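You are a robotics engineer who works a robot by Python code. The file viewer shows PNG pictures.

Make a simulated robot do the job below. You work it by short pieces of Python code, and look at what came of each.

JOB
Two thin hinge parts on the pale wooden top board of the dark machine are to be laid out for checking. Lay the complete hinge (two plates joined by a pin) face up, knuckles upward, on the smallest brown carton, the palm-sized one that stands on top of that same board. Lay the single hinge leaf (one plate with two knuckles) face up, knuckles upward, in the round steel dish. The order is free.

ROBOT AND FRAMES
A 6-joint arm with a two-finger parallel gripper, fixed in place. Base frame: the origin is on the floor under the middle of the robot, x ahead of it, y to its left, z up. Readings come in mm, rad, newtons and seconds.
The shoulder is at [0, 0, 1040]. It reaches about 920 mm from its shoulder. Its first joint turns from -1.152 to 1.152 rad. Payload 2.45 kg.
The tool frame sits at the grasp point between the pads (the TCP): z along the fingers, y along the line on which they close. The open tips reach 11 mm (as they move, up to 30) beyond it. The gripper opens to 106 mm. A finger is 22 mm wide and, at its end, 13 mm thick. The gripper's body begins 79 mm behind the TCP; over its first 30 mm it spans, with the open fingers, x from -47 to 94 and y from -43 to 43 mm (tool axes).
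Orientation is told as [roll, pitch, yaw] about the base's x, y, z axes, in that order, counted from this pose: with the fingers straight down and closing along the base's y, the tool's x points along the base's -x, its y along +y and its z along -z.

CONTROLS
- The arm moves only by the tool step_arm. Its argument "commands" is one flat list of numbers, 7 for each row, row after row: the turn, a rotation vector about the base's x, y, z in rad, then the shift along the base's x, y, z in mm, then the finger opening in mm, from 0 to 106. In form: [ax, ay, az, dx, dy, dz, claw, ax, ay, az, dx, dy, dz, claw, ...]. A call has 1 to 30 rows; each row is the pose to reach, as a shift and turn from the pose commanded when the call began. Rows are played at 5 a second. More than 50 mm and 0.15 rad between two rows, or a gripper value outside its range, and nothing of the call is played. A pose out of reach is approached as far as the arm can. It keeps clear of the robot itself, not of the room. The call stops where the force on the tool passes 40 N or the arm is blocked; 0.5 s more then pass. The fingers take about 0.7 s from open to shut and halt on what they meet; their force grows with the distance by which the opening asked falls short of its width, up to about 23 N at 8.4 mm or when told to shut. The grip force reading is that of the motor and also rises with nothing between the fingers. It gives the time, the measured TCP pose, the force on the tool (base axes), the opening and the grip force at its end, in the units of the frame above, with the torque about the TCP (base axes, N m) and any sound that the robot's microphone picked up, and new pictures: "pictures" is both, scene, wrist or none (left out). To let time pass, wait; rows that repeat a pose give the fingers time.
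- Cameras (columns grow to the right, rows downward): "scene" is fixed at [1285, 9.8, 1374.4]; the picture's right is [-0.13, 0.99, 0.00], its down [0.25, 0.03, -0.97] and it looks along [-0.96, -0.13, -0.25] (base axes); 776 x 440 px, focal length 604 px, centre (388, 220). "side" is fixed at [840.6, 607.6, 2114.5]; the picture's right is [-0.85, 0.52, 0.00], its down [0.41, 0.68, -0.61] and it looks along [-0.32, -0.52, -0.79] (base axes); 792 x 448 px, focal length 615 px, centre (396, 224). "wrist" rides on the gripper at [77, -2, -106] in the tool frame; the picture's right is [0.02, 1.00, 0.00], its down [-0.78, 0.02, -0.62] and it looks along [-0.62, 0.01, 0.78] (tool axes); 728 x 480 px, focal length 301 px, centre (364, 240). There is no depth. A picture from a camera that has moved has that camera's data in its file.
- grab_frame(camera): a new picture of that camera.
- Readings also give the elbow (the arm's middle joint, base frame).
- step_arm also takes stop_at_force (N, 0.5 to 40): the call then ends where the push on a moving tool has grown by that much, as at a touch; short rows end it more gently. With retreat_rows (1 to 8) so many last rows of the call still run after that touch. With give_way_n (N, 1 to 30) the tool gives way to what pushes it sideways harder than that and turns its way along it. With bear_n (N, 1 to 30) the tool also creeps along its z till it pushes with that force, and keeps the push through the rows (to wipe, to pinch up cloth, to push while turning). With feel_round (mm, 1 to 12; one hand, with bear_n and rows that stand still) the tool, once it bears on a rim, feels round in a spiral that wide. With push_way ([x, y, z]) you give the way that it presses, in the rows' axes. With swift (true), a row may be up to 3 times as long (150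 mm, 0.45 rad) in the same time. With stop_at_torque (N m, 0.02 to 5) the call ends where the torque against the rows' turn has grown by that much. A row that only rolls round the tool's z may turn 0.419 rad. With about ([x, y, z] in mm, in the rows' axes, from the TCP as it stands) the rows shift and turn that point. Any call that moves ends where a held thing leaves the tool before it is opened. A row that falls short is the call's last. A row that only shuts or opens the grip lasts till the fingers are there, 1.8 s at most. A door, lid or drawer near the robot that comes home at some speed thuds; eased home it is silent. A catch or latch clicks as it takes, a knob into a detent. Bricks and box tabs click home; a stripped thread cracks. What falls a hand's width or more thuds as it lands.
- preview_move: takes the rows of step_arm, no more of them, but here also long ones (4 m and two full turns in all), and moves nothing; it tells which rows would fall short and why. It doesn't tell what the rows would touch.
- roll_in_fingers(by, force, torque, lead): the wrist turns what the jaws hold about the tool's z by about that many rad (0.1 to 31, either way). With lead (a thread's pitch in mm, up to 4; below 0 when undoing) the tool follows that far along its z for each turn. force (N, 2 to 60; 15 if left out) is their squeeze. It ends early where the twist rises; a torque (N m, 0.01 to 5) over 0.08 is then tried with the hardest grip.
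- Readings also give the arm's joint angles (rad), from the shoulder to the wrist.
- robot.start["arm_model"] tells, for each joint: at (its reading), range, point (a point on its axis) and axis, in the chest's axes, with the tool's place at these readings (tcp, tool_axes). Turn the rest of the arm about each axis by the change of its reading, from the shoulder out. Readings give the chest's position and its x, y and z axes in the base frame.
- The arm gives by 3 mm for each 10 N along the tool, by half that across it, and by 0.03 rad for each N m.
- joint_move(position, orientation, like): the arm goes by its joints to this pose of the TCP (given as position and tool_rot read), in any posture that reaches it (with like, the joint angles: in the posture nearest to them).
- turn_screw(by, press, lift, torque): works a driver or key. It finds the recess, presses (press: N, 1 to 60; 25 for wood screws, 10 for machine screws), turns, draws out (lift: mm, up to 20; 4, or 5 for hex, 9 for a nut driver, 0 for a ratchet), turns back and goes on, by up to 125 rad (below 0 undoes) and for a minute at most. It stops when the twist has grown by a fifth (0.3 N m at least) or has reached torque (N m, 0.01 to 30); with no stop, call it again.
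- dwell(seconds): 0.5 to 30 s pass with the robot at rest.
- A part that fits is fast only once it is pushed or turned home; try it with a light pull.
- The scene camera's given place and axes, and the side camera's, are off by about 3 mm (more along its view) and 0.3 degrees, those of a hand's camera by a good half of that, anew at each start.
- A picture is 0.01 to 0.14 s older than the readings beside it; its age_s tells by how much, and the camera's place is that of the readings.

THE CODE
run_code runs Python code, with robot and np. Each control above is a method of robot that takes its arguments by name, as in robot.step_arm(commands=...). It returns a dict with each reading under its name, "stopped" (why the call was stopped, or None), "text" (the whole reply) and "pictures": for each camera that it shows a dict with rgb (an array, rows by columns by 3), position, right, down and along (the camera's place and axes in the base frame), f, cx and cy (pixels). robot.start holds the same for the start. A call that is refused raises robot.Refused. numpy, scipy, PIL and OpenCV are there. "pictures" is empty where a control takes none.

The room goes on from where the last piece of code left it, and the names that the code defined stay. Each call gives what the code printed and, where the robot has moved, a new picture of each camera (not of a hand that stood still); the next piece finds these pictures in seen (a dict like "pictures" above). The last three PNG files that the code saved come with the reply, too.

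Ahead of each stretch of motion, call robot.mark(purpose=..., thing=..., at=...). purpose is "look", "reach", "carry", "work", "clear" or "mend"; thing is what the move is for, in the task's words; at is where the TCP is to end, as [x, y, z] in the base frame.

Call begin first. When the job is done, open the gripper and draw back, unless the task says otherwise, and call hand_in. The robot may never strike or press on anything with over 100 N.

Request:
begin()

```text
The code runs in /workdir/runs/start0.
clock: 0.0
position: [251.3, 193.4, 1308.0]
tool_rot: [0.002, -0.003, 0.001]
ft_force: [0.5, 0.6, 0.3]
wrist_torque: [-0.01, 0.02, 0.01]
finger_gap: 105.9
grip_force: 0.0
joint angles: [-0.656, -0.021, 0.0, 0.885, 0.0, 1.569, 0.656]
elbow: [-6.0, -3.4, 1354.4]
chest position: [-0.1, 0.2, 1039.8]
chest axes: [[1.0, -0.0002, 0.0], [0.0002, 1.0, 0.0], [0.0, 0.0, 1.0]]
at 0 s; pictures: scene, wrist, side
```

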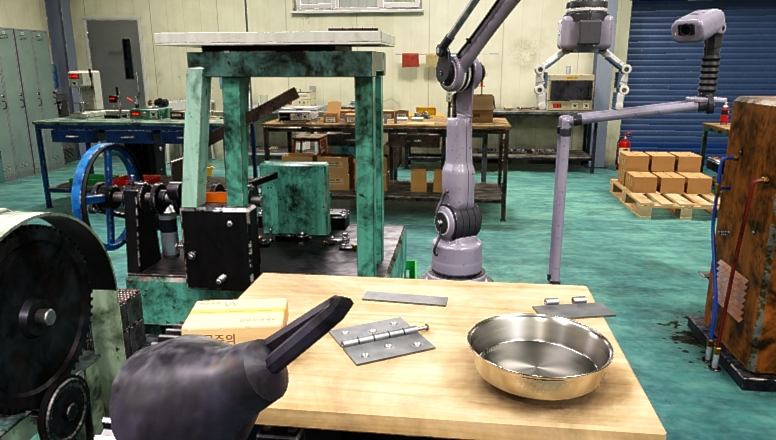

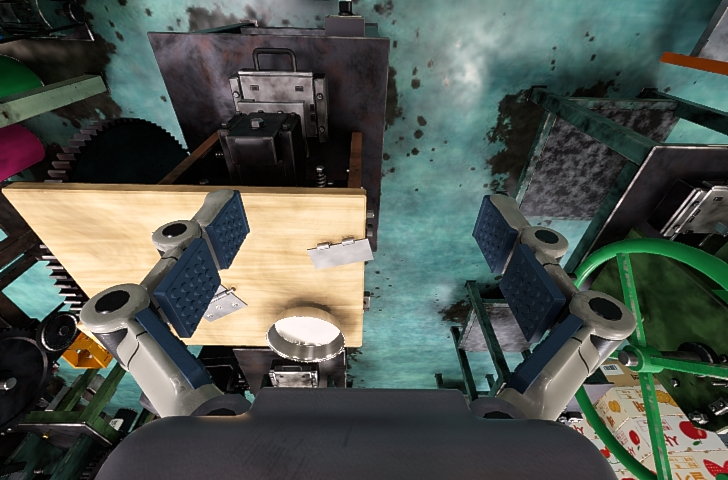

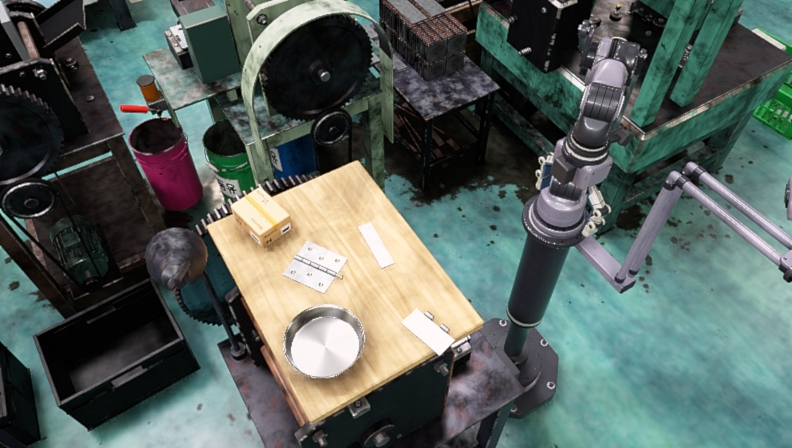

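```python
from PIL import Image
import cv2
S=robot.start
print(S.keys())
print(S['arm_model'])
P=S['pictures']
for k,v in P.items():
    print(k,{a:b for a,b in v.items() if a!='rgb'})
def crop(pic,box,sc,name):
    im=Image.fromarray(pic['rgb'] if isinstance(pic,dict) else pic).crop(box)
    im=im.resize((im.width*sc,im.height*sc),Image.BICUBIC); im.save(name)
crop(P['scene'],(160,250,680,440),3,'a.png')
crop(P['side'],(190,150,500,440),4,'b.png')
crop(P['wrist'],(160,170,400,380),5,'c.png')
```

```text
dict_keys(['stopped', 'text', 'clock', 'position', 'tool_rot', 'ft_force', 'wrist_torque', 'finger_gap', 'grip_force', 'joint angles', 'elbow', 'chest position', 'chest axes', 'pictures', 'arm_model'])
{'at': [-0.65555, -0.02182, 0.0, 0.88506, -0.0007, 1.56818, 0.65624], 'range': [[-1.11701, 1.11701], [-0.90757, 1.46608], [0.0, 0.0], [0.48869, 2.9147], [-2.86234, 2.86234], [-2.00713, 2.00713], [-3.00197, 3.00197]], 'point': [[0.0, 0.0, -115.0], [0.0, 0.0, 0.0], [-1.6, -1.2, 93.6], [-5.4, -4.1, 311.9], [171.3, 131.7, 494.3], [250.6, 192.7, 494.3], [250.7, 192.8, 430.3]], 'axis': [[0.0, 0.0, -1.0], [0.0, 0.0, 0.0], [0.0, 0.0, 0.0], [0.0, 0.0, 0.0], [0.7927, 0.6096, 0.0], [-0.6096, 0.7927, -0.0006], [0.0024, 0.0011, -1.0]], 'slides': [False, False, False, False, False, False, False], 'tcp': [251.1, 193.0, 268.3], 'tool_axes': [[-1.0, 0.0006, -0.0024], [0.0006, 1.0, 0.0011], [0.0024, 0.0011, -1.0]]}
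scene {'position': array([1285. ,    9.8, 1374.4]), 'right': array([-0.1293,  0.9916,  0.    ]), 'down': array([ 0.2501,  0.0326, -0.9677]), 'along': array([-0.9595, -0.1252, -0.2522]), 'f': 604.4, 'cx': 388.0, 'cy': 220.0, 'age_s': 0.036}
wrist {'position': array([ 175.1,  191.6, 1413.5]), 'right': array([-2.070e-02,  9.998e-01,  5.000e-04]), 'down': array([0.7818, 0.0159, 0.6233]), 'along': array([ 0.6232,  0.0133, -0.782 ]), 'f': 300.7, 'cx': 364.0, 'cy': 240.0, 'age_s': 0.042}
side {'position': array([ 840.6,  607.6, 2114.5]), 'right': array([-0.854 ,  0.5203,  0.    ]), 'down': array([ 0.413 ,  0.6779, -0.6082]), 'along': array([-0.3165, -0.5194, -0.7938]), 'f': 615.4, 'cx': 396.0, 'cy': 224.0, 'age_s': 0.055}
at 0 s; pictures: a.png, b.png, c.png
```

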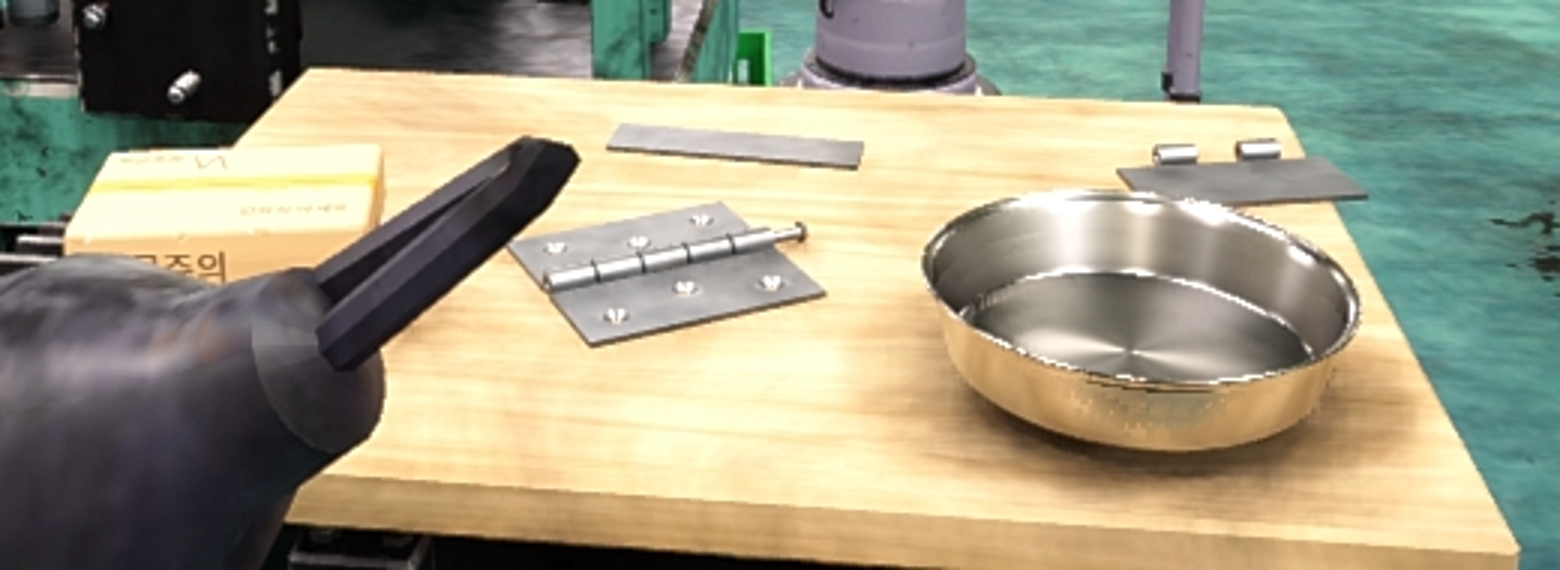

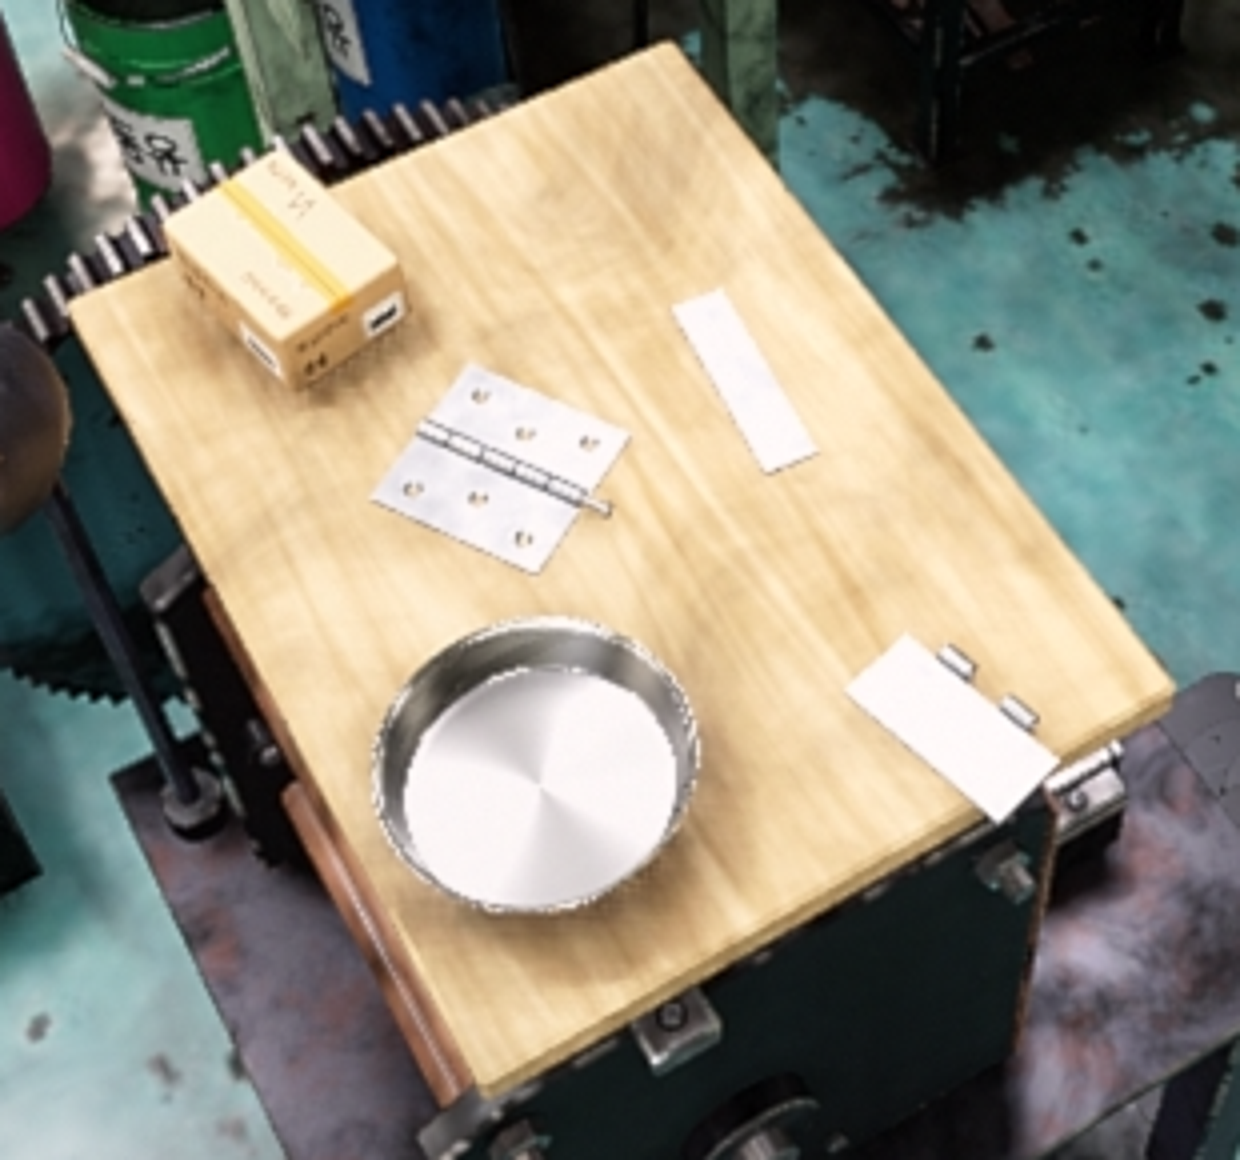

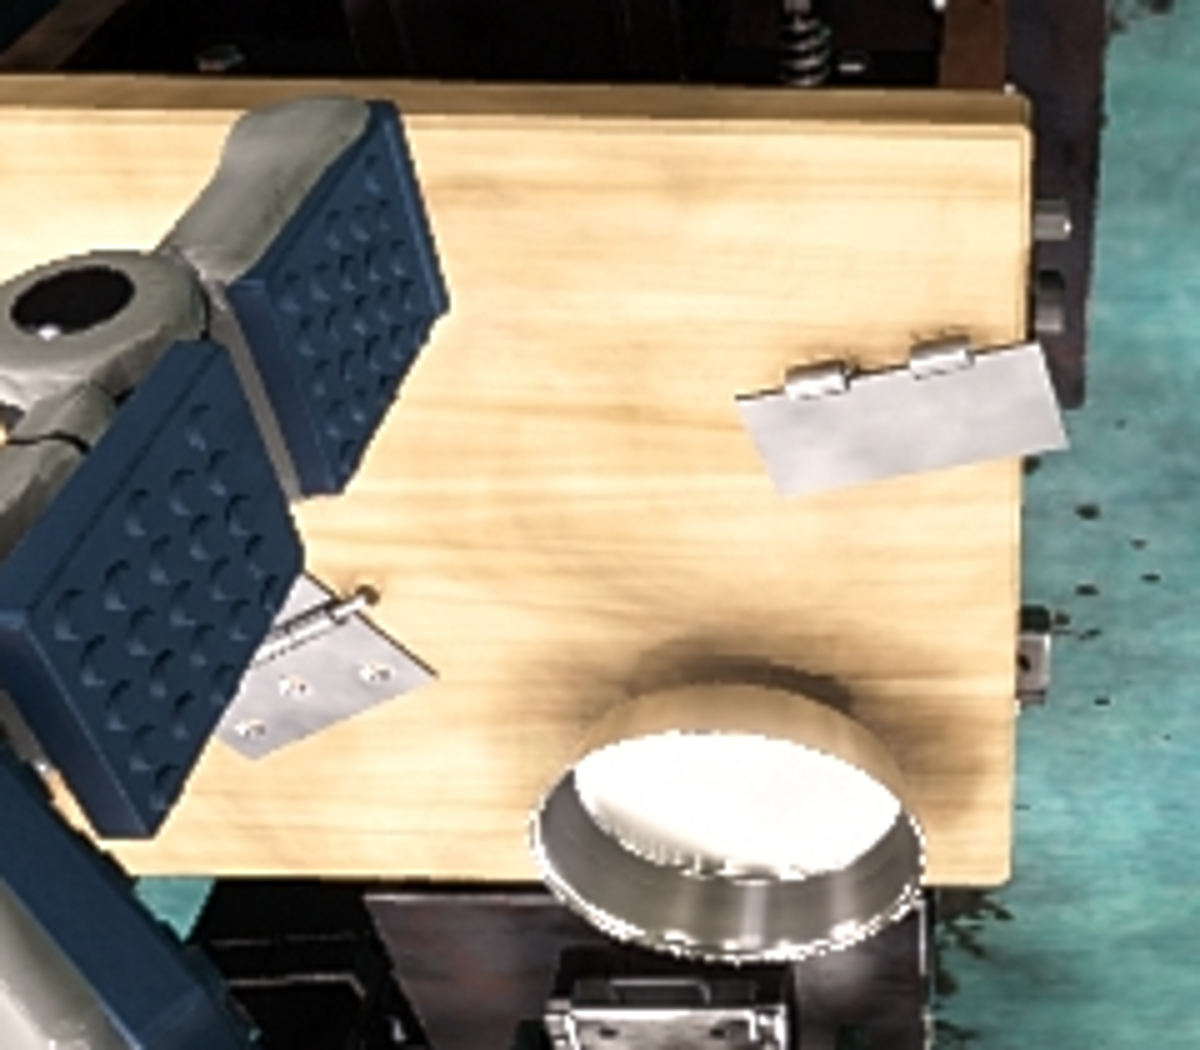

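```python
def ray(c,u,v):
    d=c['along']+c['right']*(u-c['cx'])/c['f']+c['down']*(v-c['cy'])/c['f']
    return np.array(c['position'],float),d/np.linalg.norm(d)
def tri(obs):
    A=np.zeros((3,3));b=np.zeros(3)
    rs=[ray(*o) for o in obs]
    for p,d in rs:
        M=np.eye(3)-np.outer(d,d);A+=M;b+=M@p
    x=np.linalg.solve(A,b)
    return x.round(1),[round(float(np.linalg.norm(np.cross(x-p,d))),1) for p,d in rs]
def onz(c,u,v,z):
    p,d=ray(c,u,v);return p+d*(z-p[2])/d[2]
def proj(c,x):
    r=np.array(x,float)-c['position'];z=r@c['along']
    return np.array([c['cx']+c['f']*(r@c['right'])/z,c['cy']+c['f']*(r@c['down'])/z])
sc=lambda u,v:(P['scene'],160+u/3,250+v/3)
sd=lambda u,v:(P['side'],190+u/4,150+v/4)
wr=lambda u,v:(P['wrist'],160+u/5,170+v/5)
pts={
'board near-left':[sc(1279,108),sd(1176,688),wr(1030,126)],
'board near-right':[sc(309,68),sd(668,40)],
'board far-left':[sc(1519,553),sd(485,1088),wr(1010,884)],
'leaf a':[sc(1117,169),sd(906,632),wr(736,398)],
'leaf b':[sc(1324,157),sd(1059,763),wr(1038,342)],
'leaf c':[sc(1368,195),sd(999,823),wr(1069,447)],
'leaf d':[sd(846,690),wr(783,496)],
'leaf k1':[sc(1175,153),sd(957,661),wr(816,380)],
'leaf k2':[sc(1258,149),sd(1020,713),wr(940,357)],
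'h1':[sc(507,244),sd(470,363)],
'h2':[sc(722,201),sd(632,435)],
'h3':[sc(826,293),sd(537,574),wr(438,677)],
'h4':[sc(589,344),sd(371,499),wr(253,759)],
'pinhead':[sc(802,232),sd(609,510),wr(370,596)],
'pin other':[sc(546,282),sd(420,428)],
'cart1':[sc(108,150),sd(279,150)],
'cart2':[sc(380,145),sd(397,259)],
'cart3':[sc(65,237),sd(163,223)],
'strip1':[sc(621,123),sd(722,288)],
'strip2':[sc(864,142),sd(818,454)],
'strip3':[sc(858,167),sd(769,474)],
'strip4':[sc(607,148),sd(672,307)],
'dishc':[sc(1132,354),sd(540,787)],
}
for k,o in pts.items(): print(k,*tri(o))
```

```text
board near-left [ 390.   199.3 1043.5] [3.1, 3.3, 0.6]
board near-right [ 392.2 -309.2 1043.1] [2.5, 2.5]
board far-left [ 768.8  201.2 1043.3] [1.1, 2.5, 1.6]
leaf a [ 488.5  107.8 1047.6] [1.4, 1.5, 0.3]
leaf b [ 463.9  204.7 1047.8] [2.0, 2.8, 1.4]
leaf c [ 506.3  215.6 1048.2] [2.0, 2.7, 0.9]
leaf d [ 531.5  119.9 1046.8] [0.9, 0.9]
leaf k1 [ 476.9  135.2 1051.8] [1.8, 2.6, 1.0]
leaf k2 [ 466.7  174.4 1051.7] [1.8, 2.8, 1.2]
h1 [ 599.7 -153.4 1046. ] [1.5, 1.5]
h2 [ 547.8  -67.6 1047.1] [2.4, 2.4]
h3 [ 629.2  -18.  1046.8] [1.6, 2.0, 0.4]
h4 [ 681.7 -103.  1046.4] [2.0, 2.3, 0.4]
pinhead [ 581.   -30.6 1050.1] [1.7, 1.9, 0.2]
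pin other [ 641.5 -127.3 1050.1] [2.3, 2.3]
cart1 [ 635.7 -306.9 1093.2] [3.7, 3.7]
cart2 [ 613.  -201.9 1092.9] [1.9, 1.9]
cart3 [ 709.4 -291.4 1090.9] [2.1, 2.1]
strip1 [ 459.  -127.6 1046.6] [2.1, 2.1]
strip2 [ 470.4   -7.4 1046.9] [2.9, 2.9]
strip3 [ 498.5   -9.7 1046. ] [2.3, 2.3]
strip4 [ 488.8 -130.  1045.7] [1.4, 1.4]
dishc [ 683.5   93.4 1057.4] [1.1, 1.1]
at 0 s; pictures: none, as the robot has not moved
```

```python
from scipy.spatial.transform import Rotation as Ro
from scipy.optimize import least_squares
R0=np.diag([-1.,1,-1])
def Rtool(rot): return Ro.from_euler('xyz',rot).as_matrix()@R0
def avg(cam,n=6):
    fs=[robot.grab_frame(camera=cam)['pictures'][cam] for _ in range(n)]
    c=dict(fs[-1]); c['rgb']=np.mean([f['rgb'].astype(float) for f in fs],0).round().astype(np.uint8); return c
P={k:avg(k) for k in ['scene','side','wrist']}
crop(P['scene'],(520,0,650,125),8,'a.png')
crop(P['wrist'],(140,170,290,350),6,'b.png')
crop(P['wrist'],(450,170,600,350),6,'c.png')
# dish rim
rim=[sc(923,262),sc(1361,312),sc(1110,190),sc(1170,388),sc(1000,202),sc(1280,222),sc(1020,355),sc(1300,368),
     sd(374,780),sd(699,750),sd(545,618),sd(530,911),wr(531,830),wr(926,865),wr(745,961)]
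def circ(obs,x0):
    f=lambda p:[np.hypot(*(onz(*o,p[2])[:2]-p[:2]))-p[3] for o in obs]
    r=least_squares(f,x0);return r.x.round(1),r.fun.round(1)
print('rim',circ(rim,[683,93,1085,80]))
for z in (1046,1050,1057):
    print(z,[onz(*sd(*p),z).round(1) for p in [(540,787),(404,800),(677,765),(555,668)]], onz(*sc(1132,354),z).round(1), onz(*sc(1120,271),z).round(1))
print('ball',tri([(P['scene'],198,400),(P['side'],177,258)]))
Rt=Rtool(S['tool_rot']);print(Rt.T@(P['wrist']['position']-np.array(S['position'])))
```

```text
rim (array([ 682.4,   93.6, 1087.7,   75.3]), array([ 0.8, -1.9,  1.2,  2.8, -0. ,  3.6,  1.9, -1.5, -1. , -0.4, -3.5,
        1. , -0.2, -2.2, -0.5]))
1046 [array([ 682.3,   88.9, 1046. ]), array([ 740.3,   61.5, 1046. ]), array([ 621.2,  112.7, 1046. ]), array([ 646.7,   36. , 1046. ])] [ 660.5   95.6 1046. ] [ 590.5   98.2 1046. ]
1050 [array([ 682.9,   90.9, 1050. ]), array([ 740.6,   63.5, 1050. ]), array([ 622. ,  114.6, 1050. ]), array([ 647.4,   38.1, 1050. ])] [ 668.1   94.5 1050. ] [ 599.    97.1 1050. ]
1057 [array([ 683.9,   94.3, 1057. ]), array([ 741.3,   67.1, 1057. ]), array([ 623.4,  117.8, 1057. ]), array([ 648.7,   41.9, 1057. ])] [ 681.4   92.7 1057. ] [ 613.8   95.2 1057. ]
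ball (array([ 853.2, -209.7, 1098.8]), [1.3, 1.3])
[  75.88491947   -1.51233955 -105.73136633]
at 0 s; pictures: a.png, b.png, c.png
```

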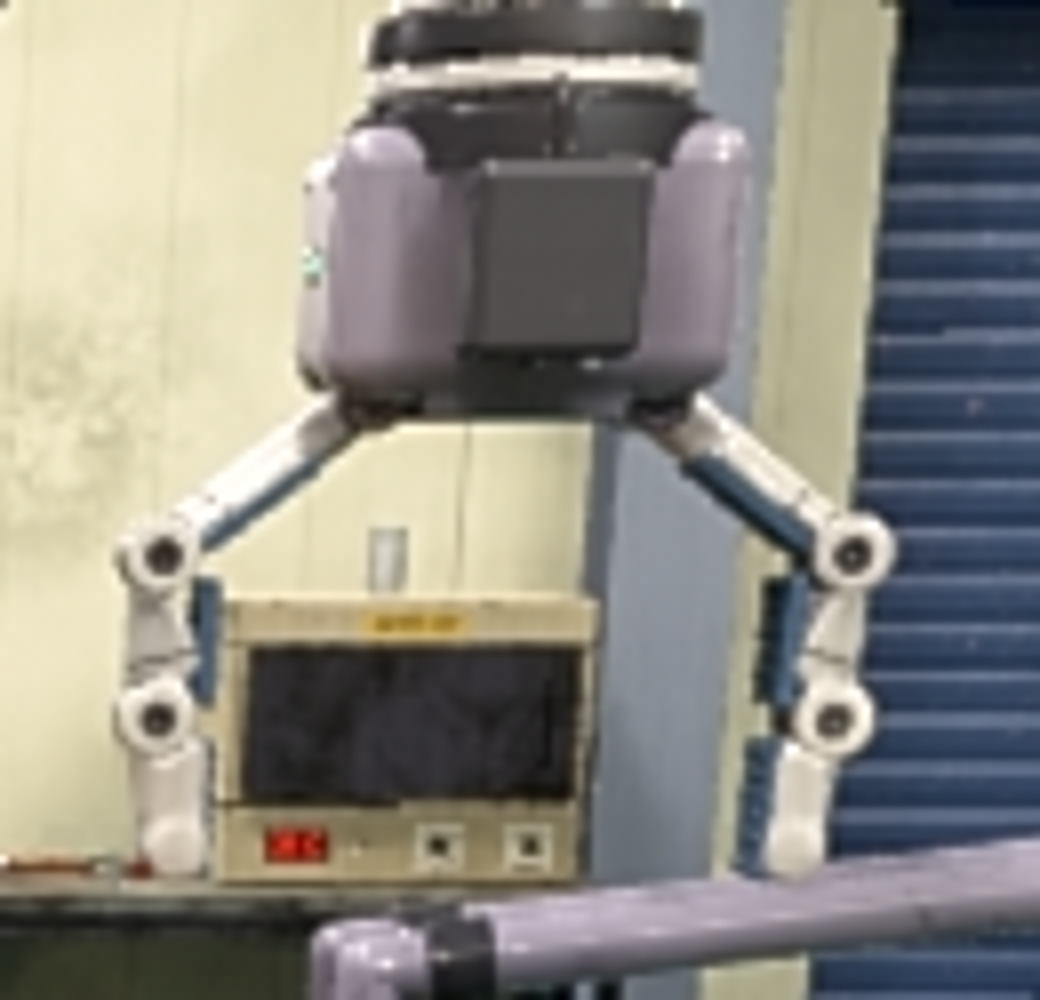

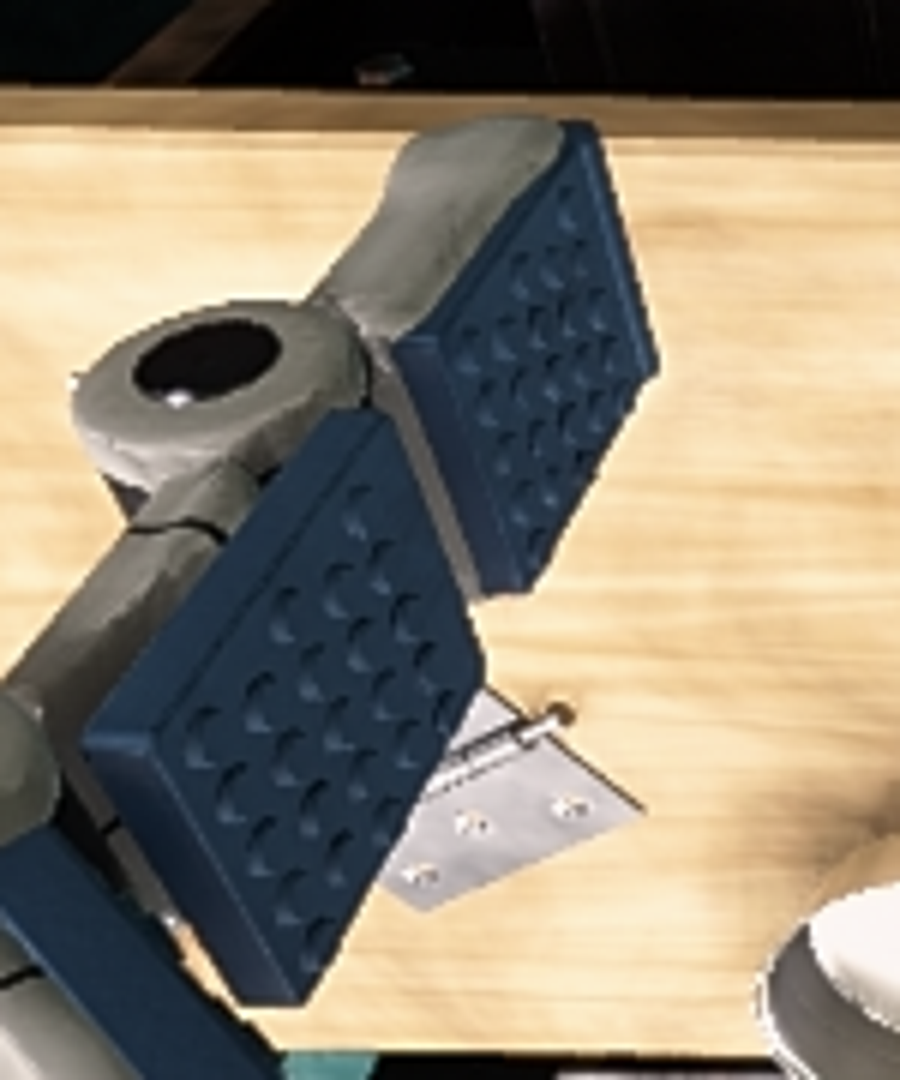

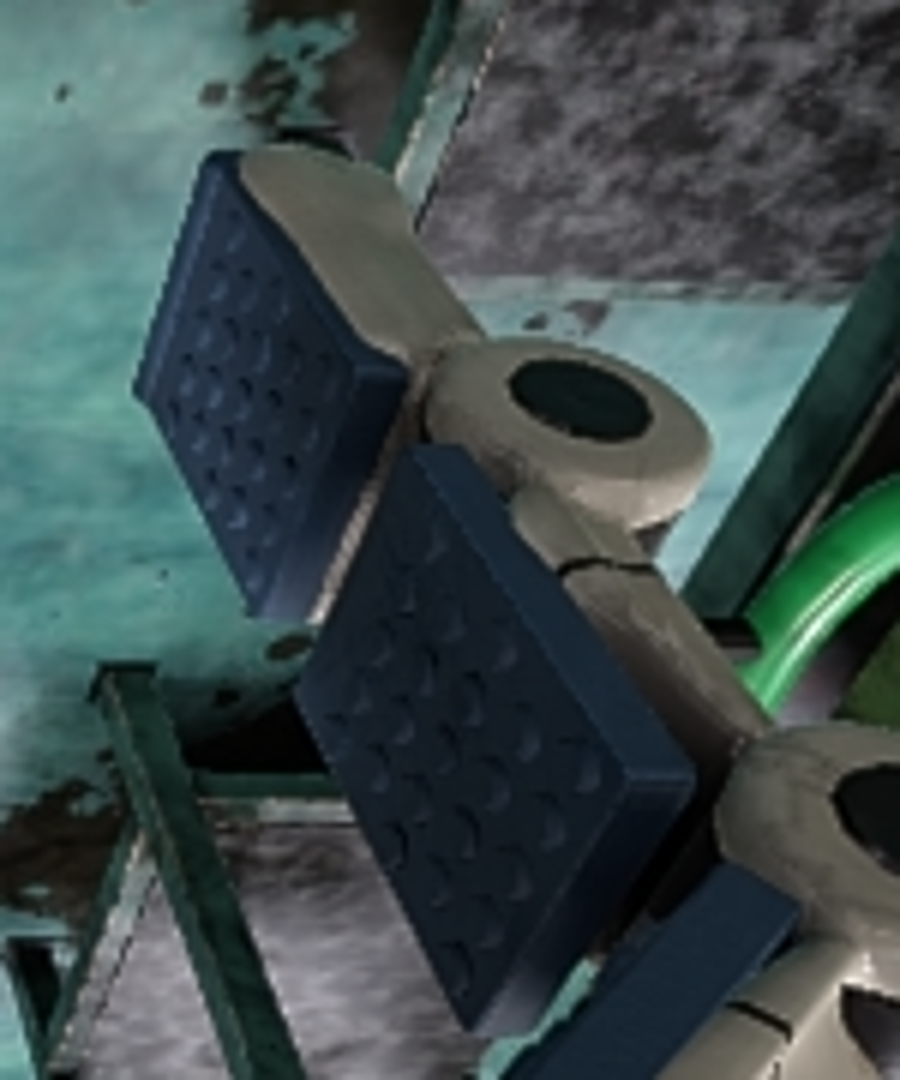

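```python
def toolcam(c,pos,rot):
    Rt=Rtool(rot);t=dict(c)
    t['position']=Rt.T@(c['position']-np.array(pos))
    for k in('right','down','along'):t[k]=Rt.T@c[k]
    return t
TC=toolcam(P['wrist'],S['position'],S['tool_rot'])
def onax(c,u,v,ax,val):
    p,d=ray(c,u,v);return (p+d*(val-p[ax])/d[ax]).round(1)
for p in [(596,124),(661,366),(436,340),(528,592)]: print('L',onax(TC,140+p[0]/6,170+p[1]/6,1,-53))
for p in [(207,154),(133,392),(360,368),(250,616)]: print('R',onax(TC,450+p[0]/6,170+p[1]/6,1,53))

cmd={'p':np.array(S['position'],float),'yaw':0.0,'g':106.}
def mj(s): return s*s*(3-2*s)
def rows_path(wps,yaw=None,g=None,step=35,n=None,gspan=(0,1),yspan=(0,1)):
    """smooth Bezier path with control points wps (last = goal), eased in time"""
    from scipy.special import comb
    C=np.array([cmd['p']]+[np.array(w,float) for w in wps]);k=len(C)-1
    t=np.linspace(0,1,400);B=sum(comb(k,i)*((1-t)**(k-i)*t**i)[:,None]*C[i] for i in range(k+1))
    L=np.r_[0,np.cumsum(np.linalg.norm(np.diff(B,axis=0),axis=1))]
    yaw=cmd['yaw'] if yaw is None else yaw; g=cmd['g'] if g is None else g
    dy=yaw-cmd['yaw']
    if n is None: n=int(max(2,np.ceil(1.5*L[-1]/step),np.ceil(1.5*abs(dy)/0.14/(yspan[1]-yspan[0]))))
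    rows=[]
    for i in range(1,n+1):
        s=mj(i/n);p=np.array([np.interp(s*L[-1],L,B[:,j]) for j in range(3)]) if L[-1]>1e-6 else C[-1]
        sg=mj(np.clip((i/n-gspan[0])/(gspan[1]-gspan[0]),0,1));sy=mj(np.clip((i/n-yspan[0])/(yspan[1]-yspan[0]),0,1))
        rows.append([0,0,dy*sy,*(p-cmd['p']),cmd['g']+(g-cmd['g'])*sg])
    return np.array(rows)
def play(rows,**kw):
    r=robot.step_arm(commands=[float(x) for x in np.array(rows).ravel()],**kw)
    l=np.array(rows)[-1]
    if r['stopped'] is None:
        cmd['p']=cmd['p']+l[3:6];cmd['yaw']+=l[2]
    else:
        cmd['p']=np.array(r['position'],float)
    cmd['g']=l[6]
    print(r['text']);return r
a,b,c_,d=[np.array(x) for x in [(488.5,107.8),(463.9,204.7),(506.3,215.6),(531.5,119.9)]]
ul=(b-a+c_-d);ul/=np.linalg.norm(ul);uw=np.array([ul[1],-ul[0]])
ctr=(a+b+c_+d)/4;yawL=np.arctan2(uw[1],uw[0])-np.pi/2
gp=ctr-4.5*uw-14*ul
print(ctr,ul,uw,yawL,gp)
rows=rows_path([[gp[0]-40,gp[1]+10,1270],[gp[0],gp[1],1120]],yaw=yawL,g=68,step=40)
print(rows.round(2))
print(robot.preview_move(commands=rows.ravel().tolist())['text'])
```

```text
L [ 12.4 -53.    6.5]
L [ -8.8 -53.    6.5]
L [ 13.6 -53.  -21. ]
L [ -6.6 -53.  -20.9]
R [ 9.6 53.  10.9]
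R [-12.6  53.   11.1]
R [ 11.2  53.  -17.5]
R [-11.1  53.  -16.4]
[497.55 162.  ] [-0.25033408  0.96815952] [0.96815952 0.25033408] -1.3177710194925585 [496.6979593  147.31926342]
[[ 0.0000e+00  0.0000e+00 -2.0000e-02  4.0900e+00 -7.2000e-01 -7.7000e-01
   1.0552e+02]
 [ 0.0000e+00  0.0000e+00 -6.0000e-02  1.5560e+01 -2.7400e+00 -3.0900e+00
   1.0415e+02]
 [ 0.0000e+00  0.0000e+00 -1.4000e-01  3.3190e+01 -5.8500e+00 -7.1400e+00
   1.0205e+02]
 [ 0.0000e+00  0.0000e+00 -2.3000e-01  5.5680e+01 -9.8400e+00 -1.3250e+01
   9.9330e+01]
 [ 0.0000e+00  0.0000e+00 -3.4000e-01  8.1670e+01 -1.4490e+01 -2.1880e+01
   9.6150e+01]
 [ 0.0000e+00  0.0000e+00 -4.6000e-01  1.0966e+02 -1.9540e+01 -3.3480e+01
   9.2620e+01]
 [ 0.0000e+00  0.0000e+00 -5.9000e-01  1.3802e+02 -2.4720e+01 -4.8420e+01
   8.8900e+01]
 [ 0.0000e+00  0.0000e+00 -7.2000e-01  1.6505e+02 -2.9750e+01 -6.6770e+01
   8.5100e+01]
 [ 0.0000e+00  0.0000e+00 -8.5000e-01  1.8910e+02 -3.4330e+01 -8.8100e+01
   8.1380e+01]
 [ 0.0000e+00  0.0000e+00 -9.8000e-01  2.0890e+02 -3.8210e+01 -1.1124e+02
   7.7850e+01]
 [ 0.0000e+00  0.0000e+00 -1.0900e+00  2.2387e+02 -4.1270e+01 -1.3441e+02
   7.4670e+01]
 [ 0.0000e+00  0.0000e+00 -1.1800e+00  2.3425e+02 -4.3490e+01 -1.5554e+02
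   7.1950e+01]
 [ 0.0000e+00  0.0000e+00 -1.2500e+00  2.4077e+02 -4.4960e+01 -1.7263e+02
   6.9850e+01]
 [ 0.0000e+00  0.0000e+00 -1.3000e+00  2.4428e+02 -4.5800e+01 -1.8394e+02
   6.8480e+01]
 [ 0.0000e+00  0.0000e+00 -1.3200e+00  2.4540e+02 -4.6080e+01 -1.8800e+02
   6.8000e+01]]
every row is in reach
at 0 s; pictures: scene, wrist, side
```

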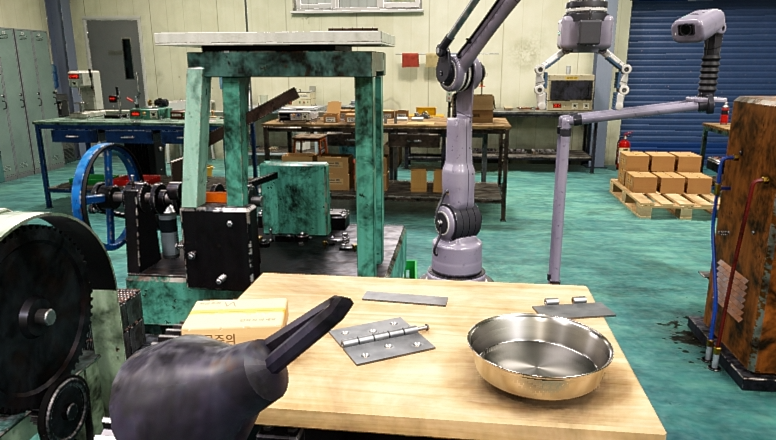

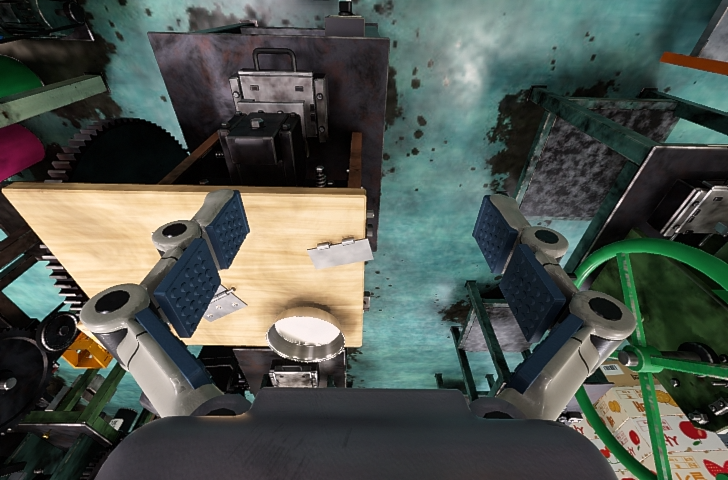

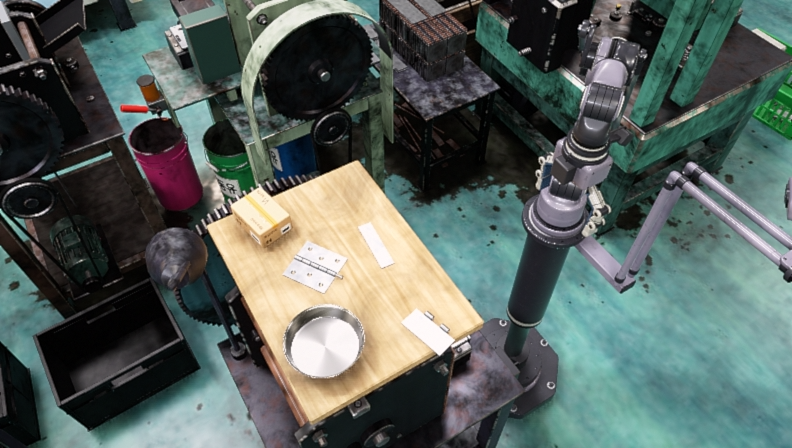

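```python
np.set_printoptions(suppress=True)
robot.mark(purpose="reach",thing="single hinge leaf",at=[float(gp[0]),float(gp[1]),1073.0])
r=play(rows)
```

```text
clock: 3.4
position: [498.2, 147.7, 1119.7]
tool_rot: [-0.001, -0.004, -1.321]
ft_force: [-1.0, -0.6, 0.1]
wrist_torque: [-0.03, -0.03, 0.0]
finger_gap: 68.1
grip_force: 0.1
joint angles: [-0.29, 0.435, 0.0, 1.492, -0.003, 1.571, 1.611]
elbow: [127.0, 39.1, 1324.4]
joints allow a turn about the tool's z of: [1.396, -4.538]
chest position: [-0.1, 0.2, 1039.8]
chest axes: [[1.0, 0.0, 0.0], [0.0, 1.0, 0.0], [0.0, 0.0, 1.0]]
at 4 s; pictures: scene, wrist, side
```

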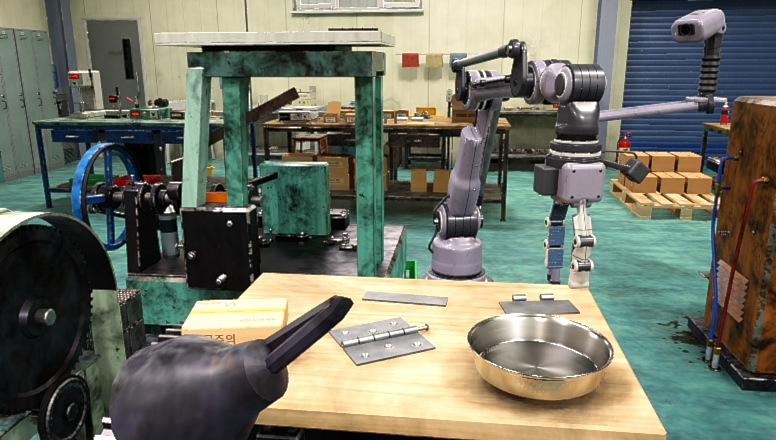

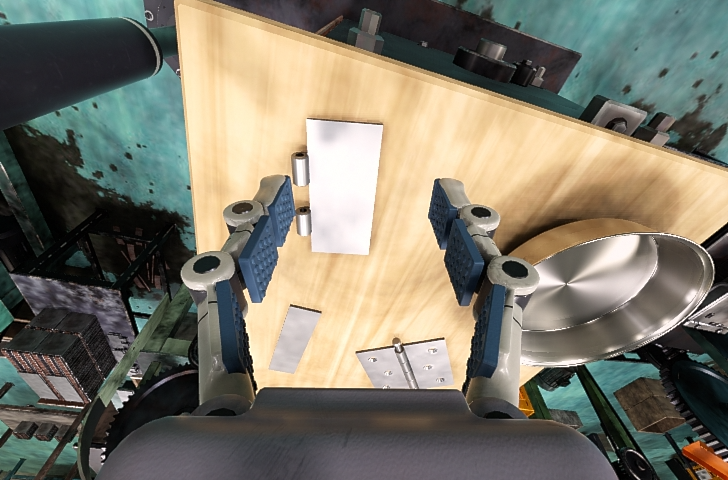

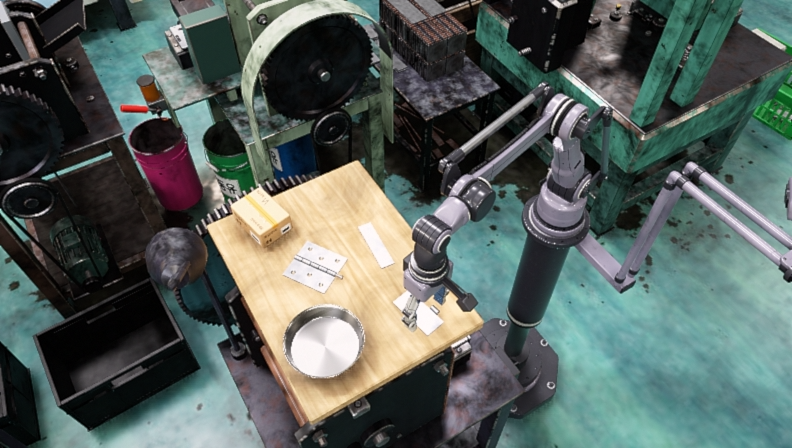

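```python
P0=P
old=seen['wrist']['rgb'].copy()
P={k:avg(k,4) for k in ['scene','side','wrist']}
P1=P;r1=r
print(np.abs(old[100:270,280:400].astype(float)-P['wrist']['rgb'][100:270,280:400]).mean())
crop(P['wrist'],(250,100,470,270),6,'a.png')
crop(P['scene'],(480,240,620,330),8,'b.png')
crop(P['wrist'],(340,200,728,400),4,'c.png')
```

```text
27.23109477124183
at 4 s; pictures: a.png, b.png, c.png
```

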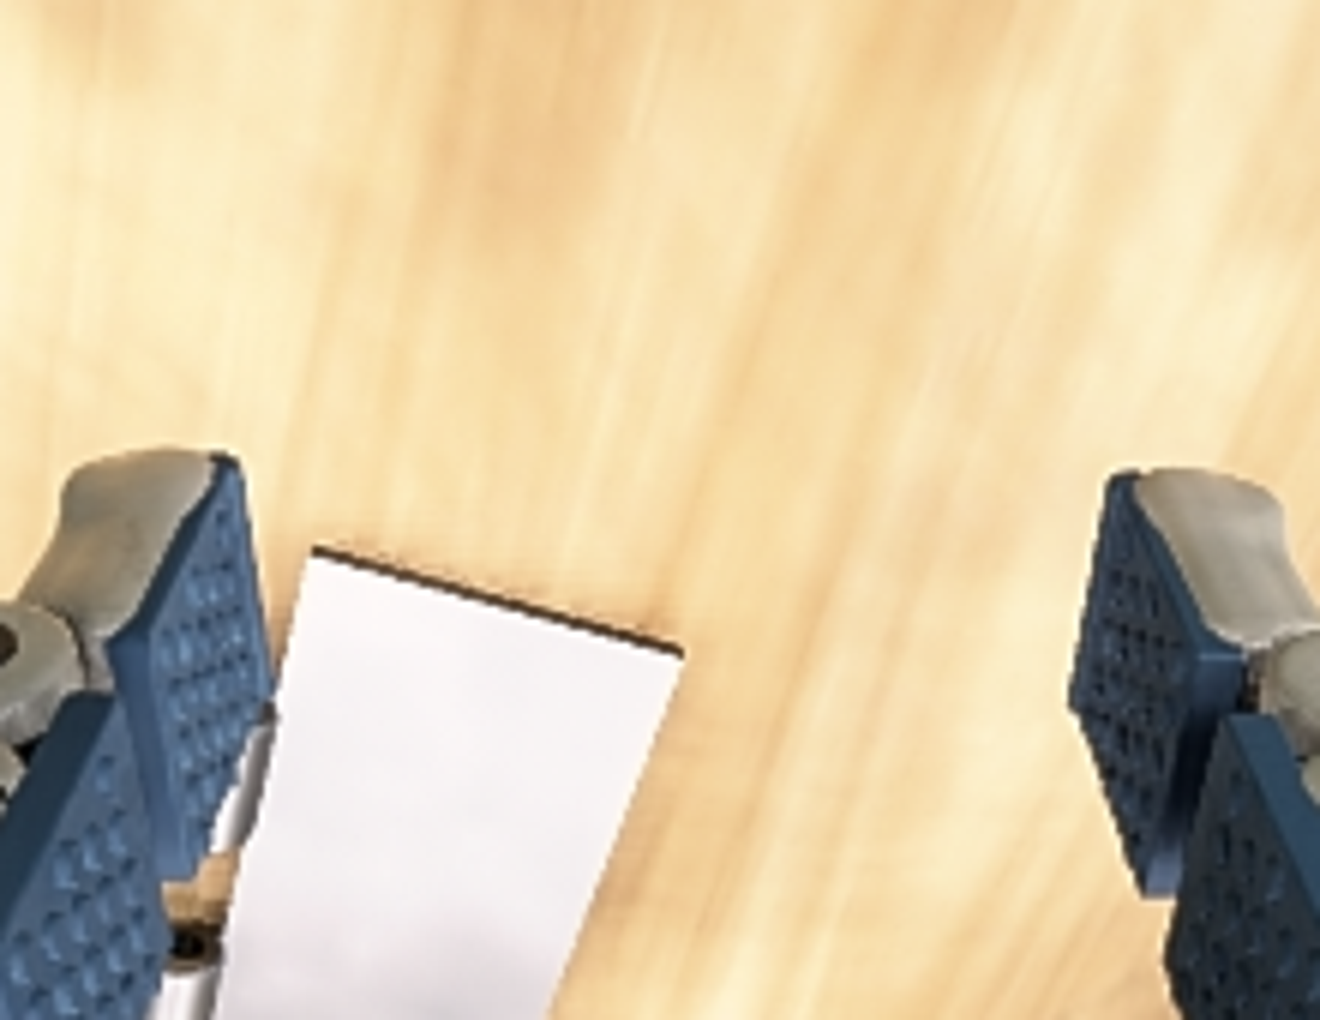

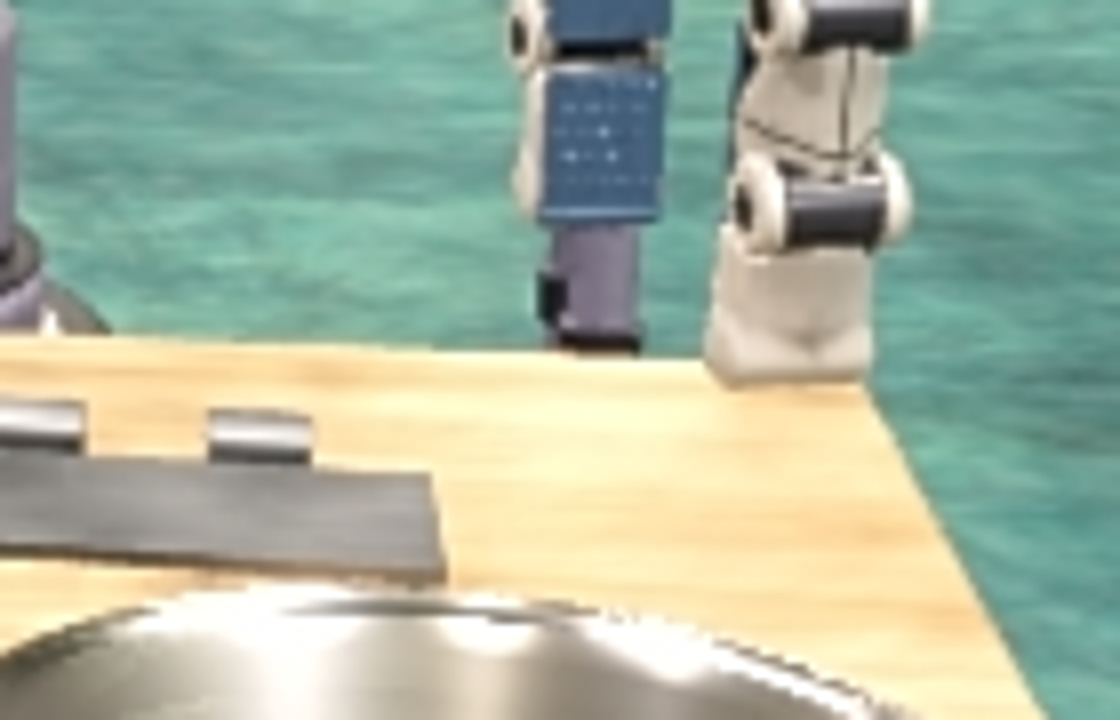

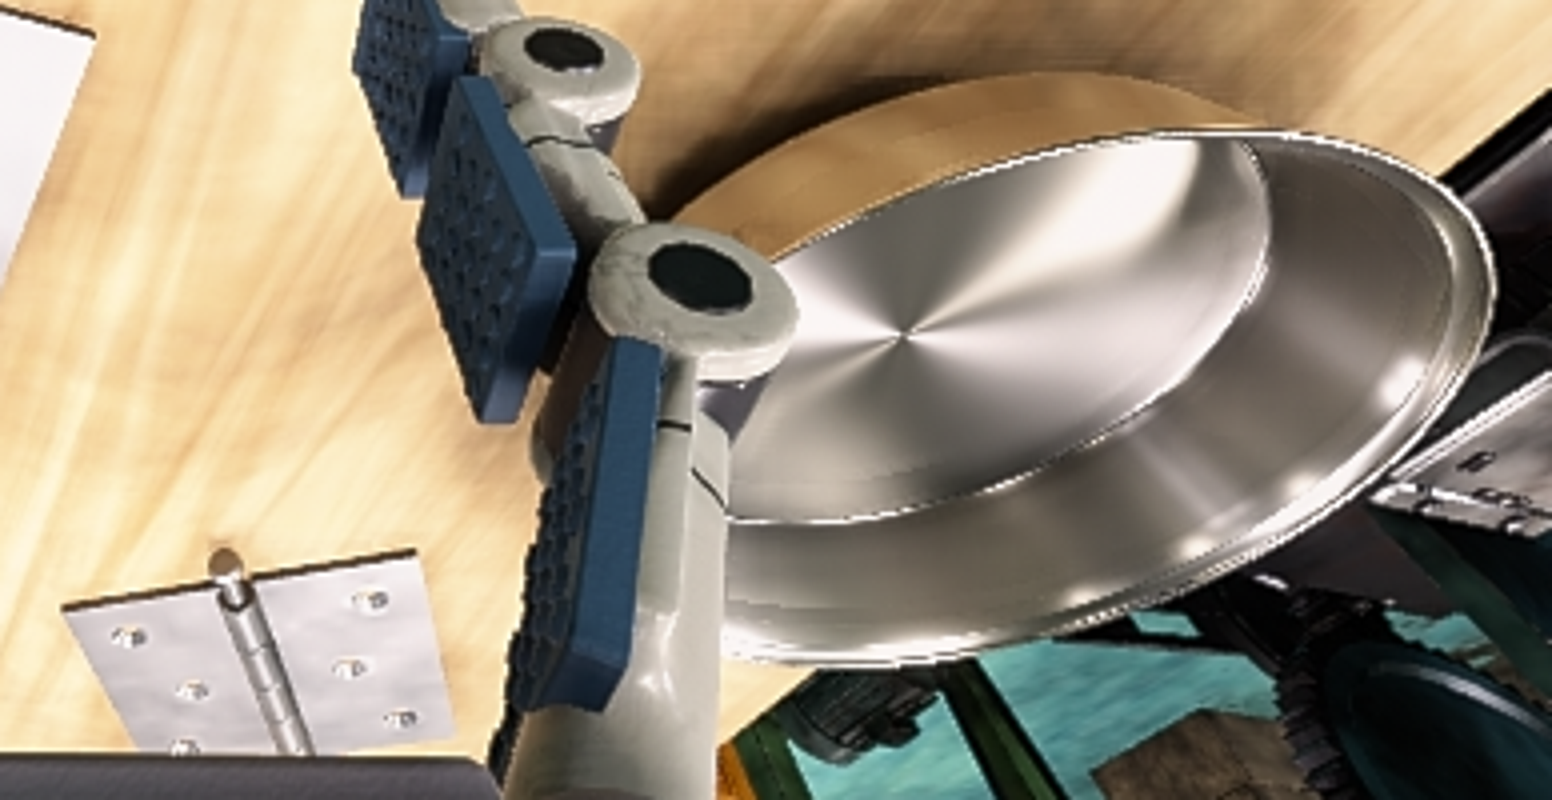

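```python
old=P['wrist']['rgb'].copy()
g=robot.grab_frame(camera='wrist');print(g['text'])
P={k:avg(k,4) for k in ['scene','side','wrist']}
P1=P
print(np.abs(old[170:330,260:400].astype(float)-P['wrist']['rgb'][170:330,260:400]).mean())
crop(P['wrist'],(240,160,460,330),6,'a.png')
crop(P['scene'],(430,240,610,330),7,'b.png')
crop(P['side'],(340,230,480,350),8,'c.png')
```

```text
taken
9.792380952380952
at 4 s; pictures: a.png, b.png, c.png
```

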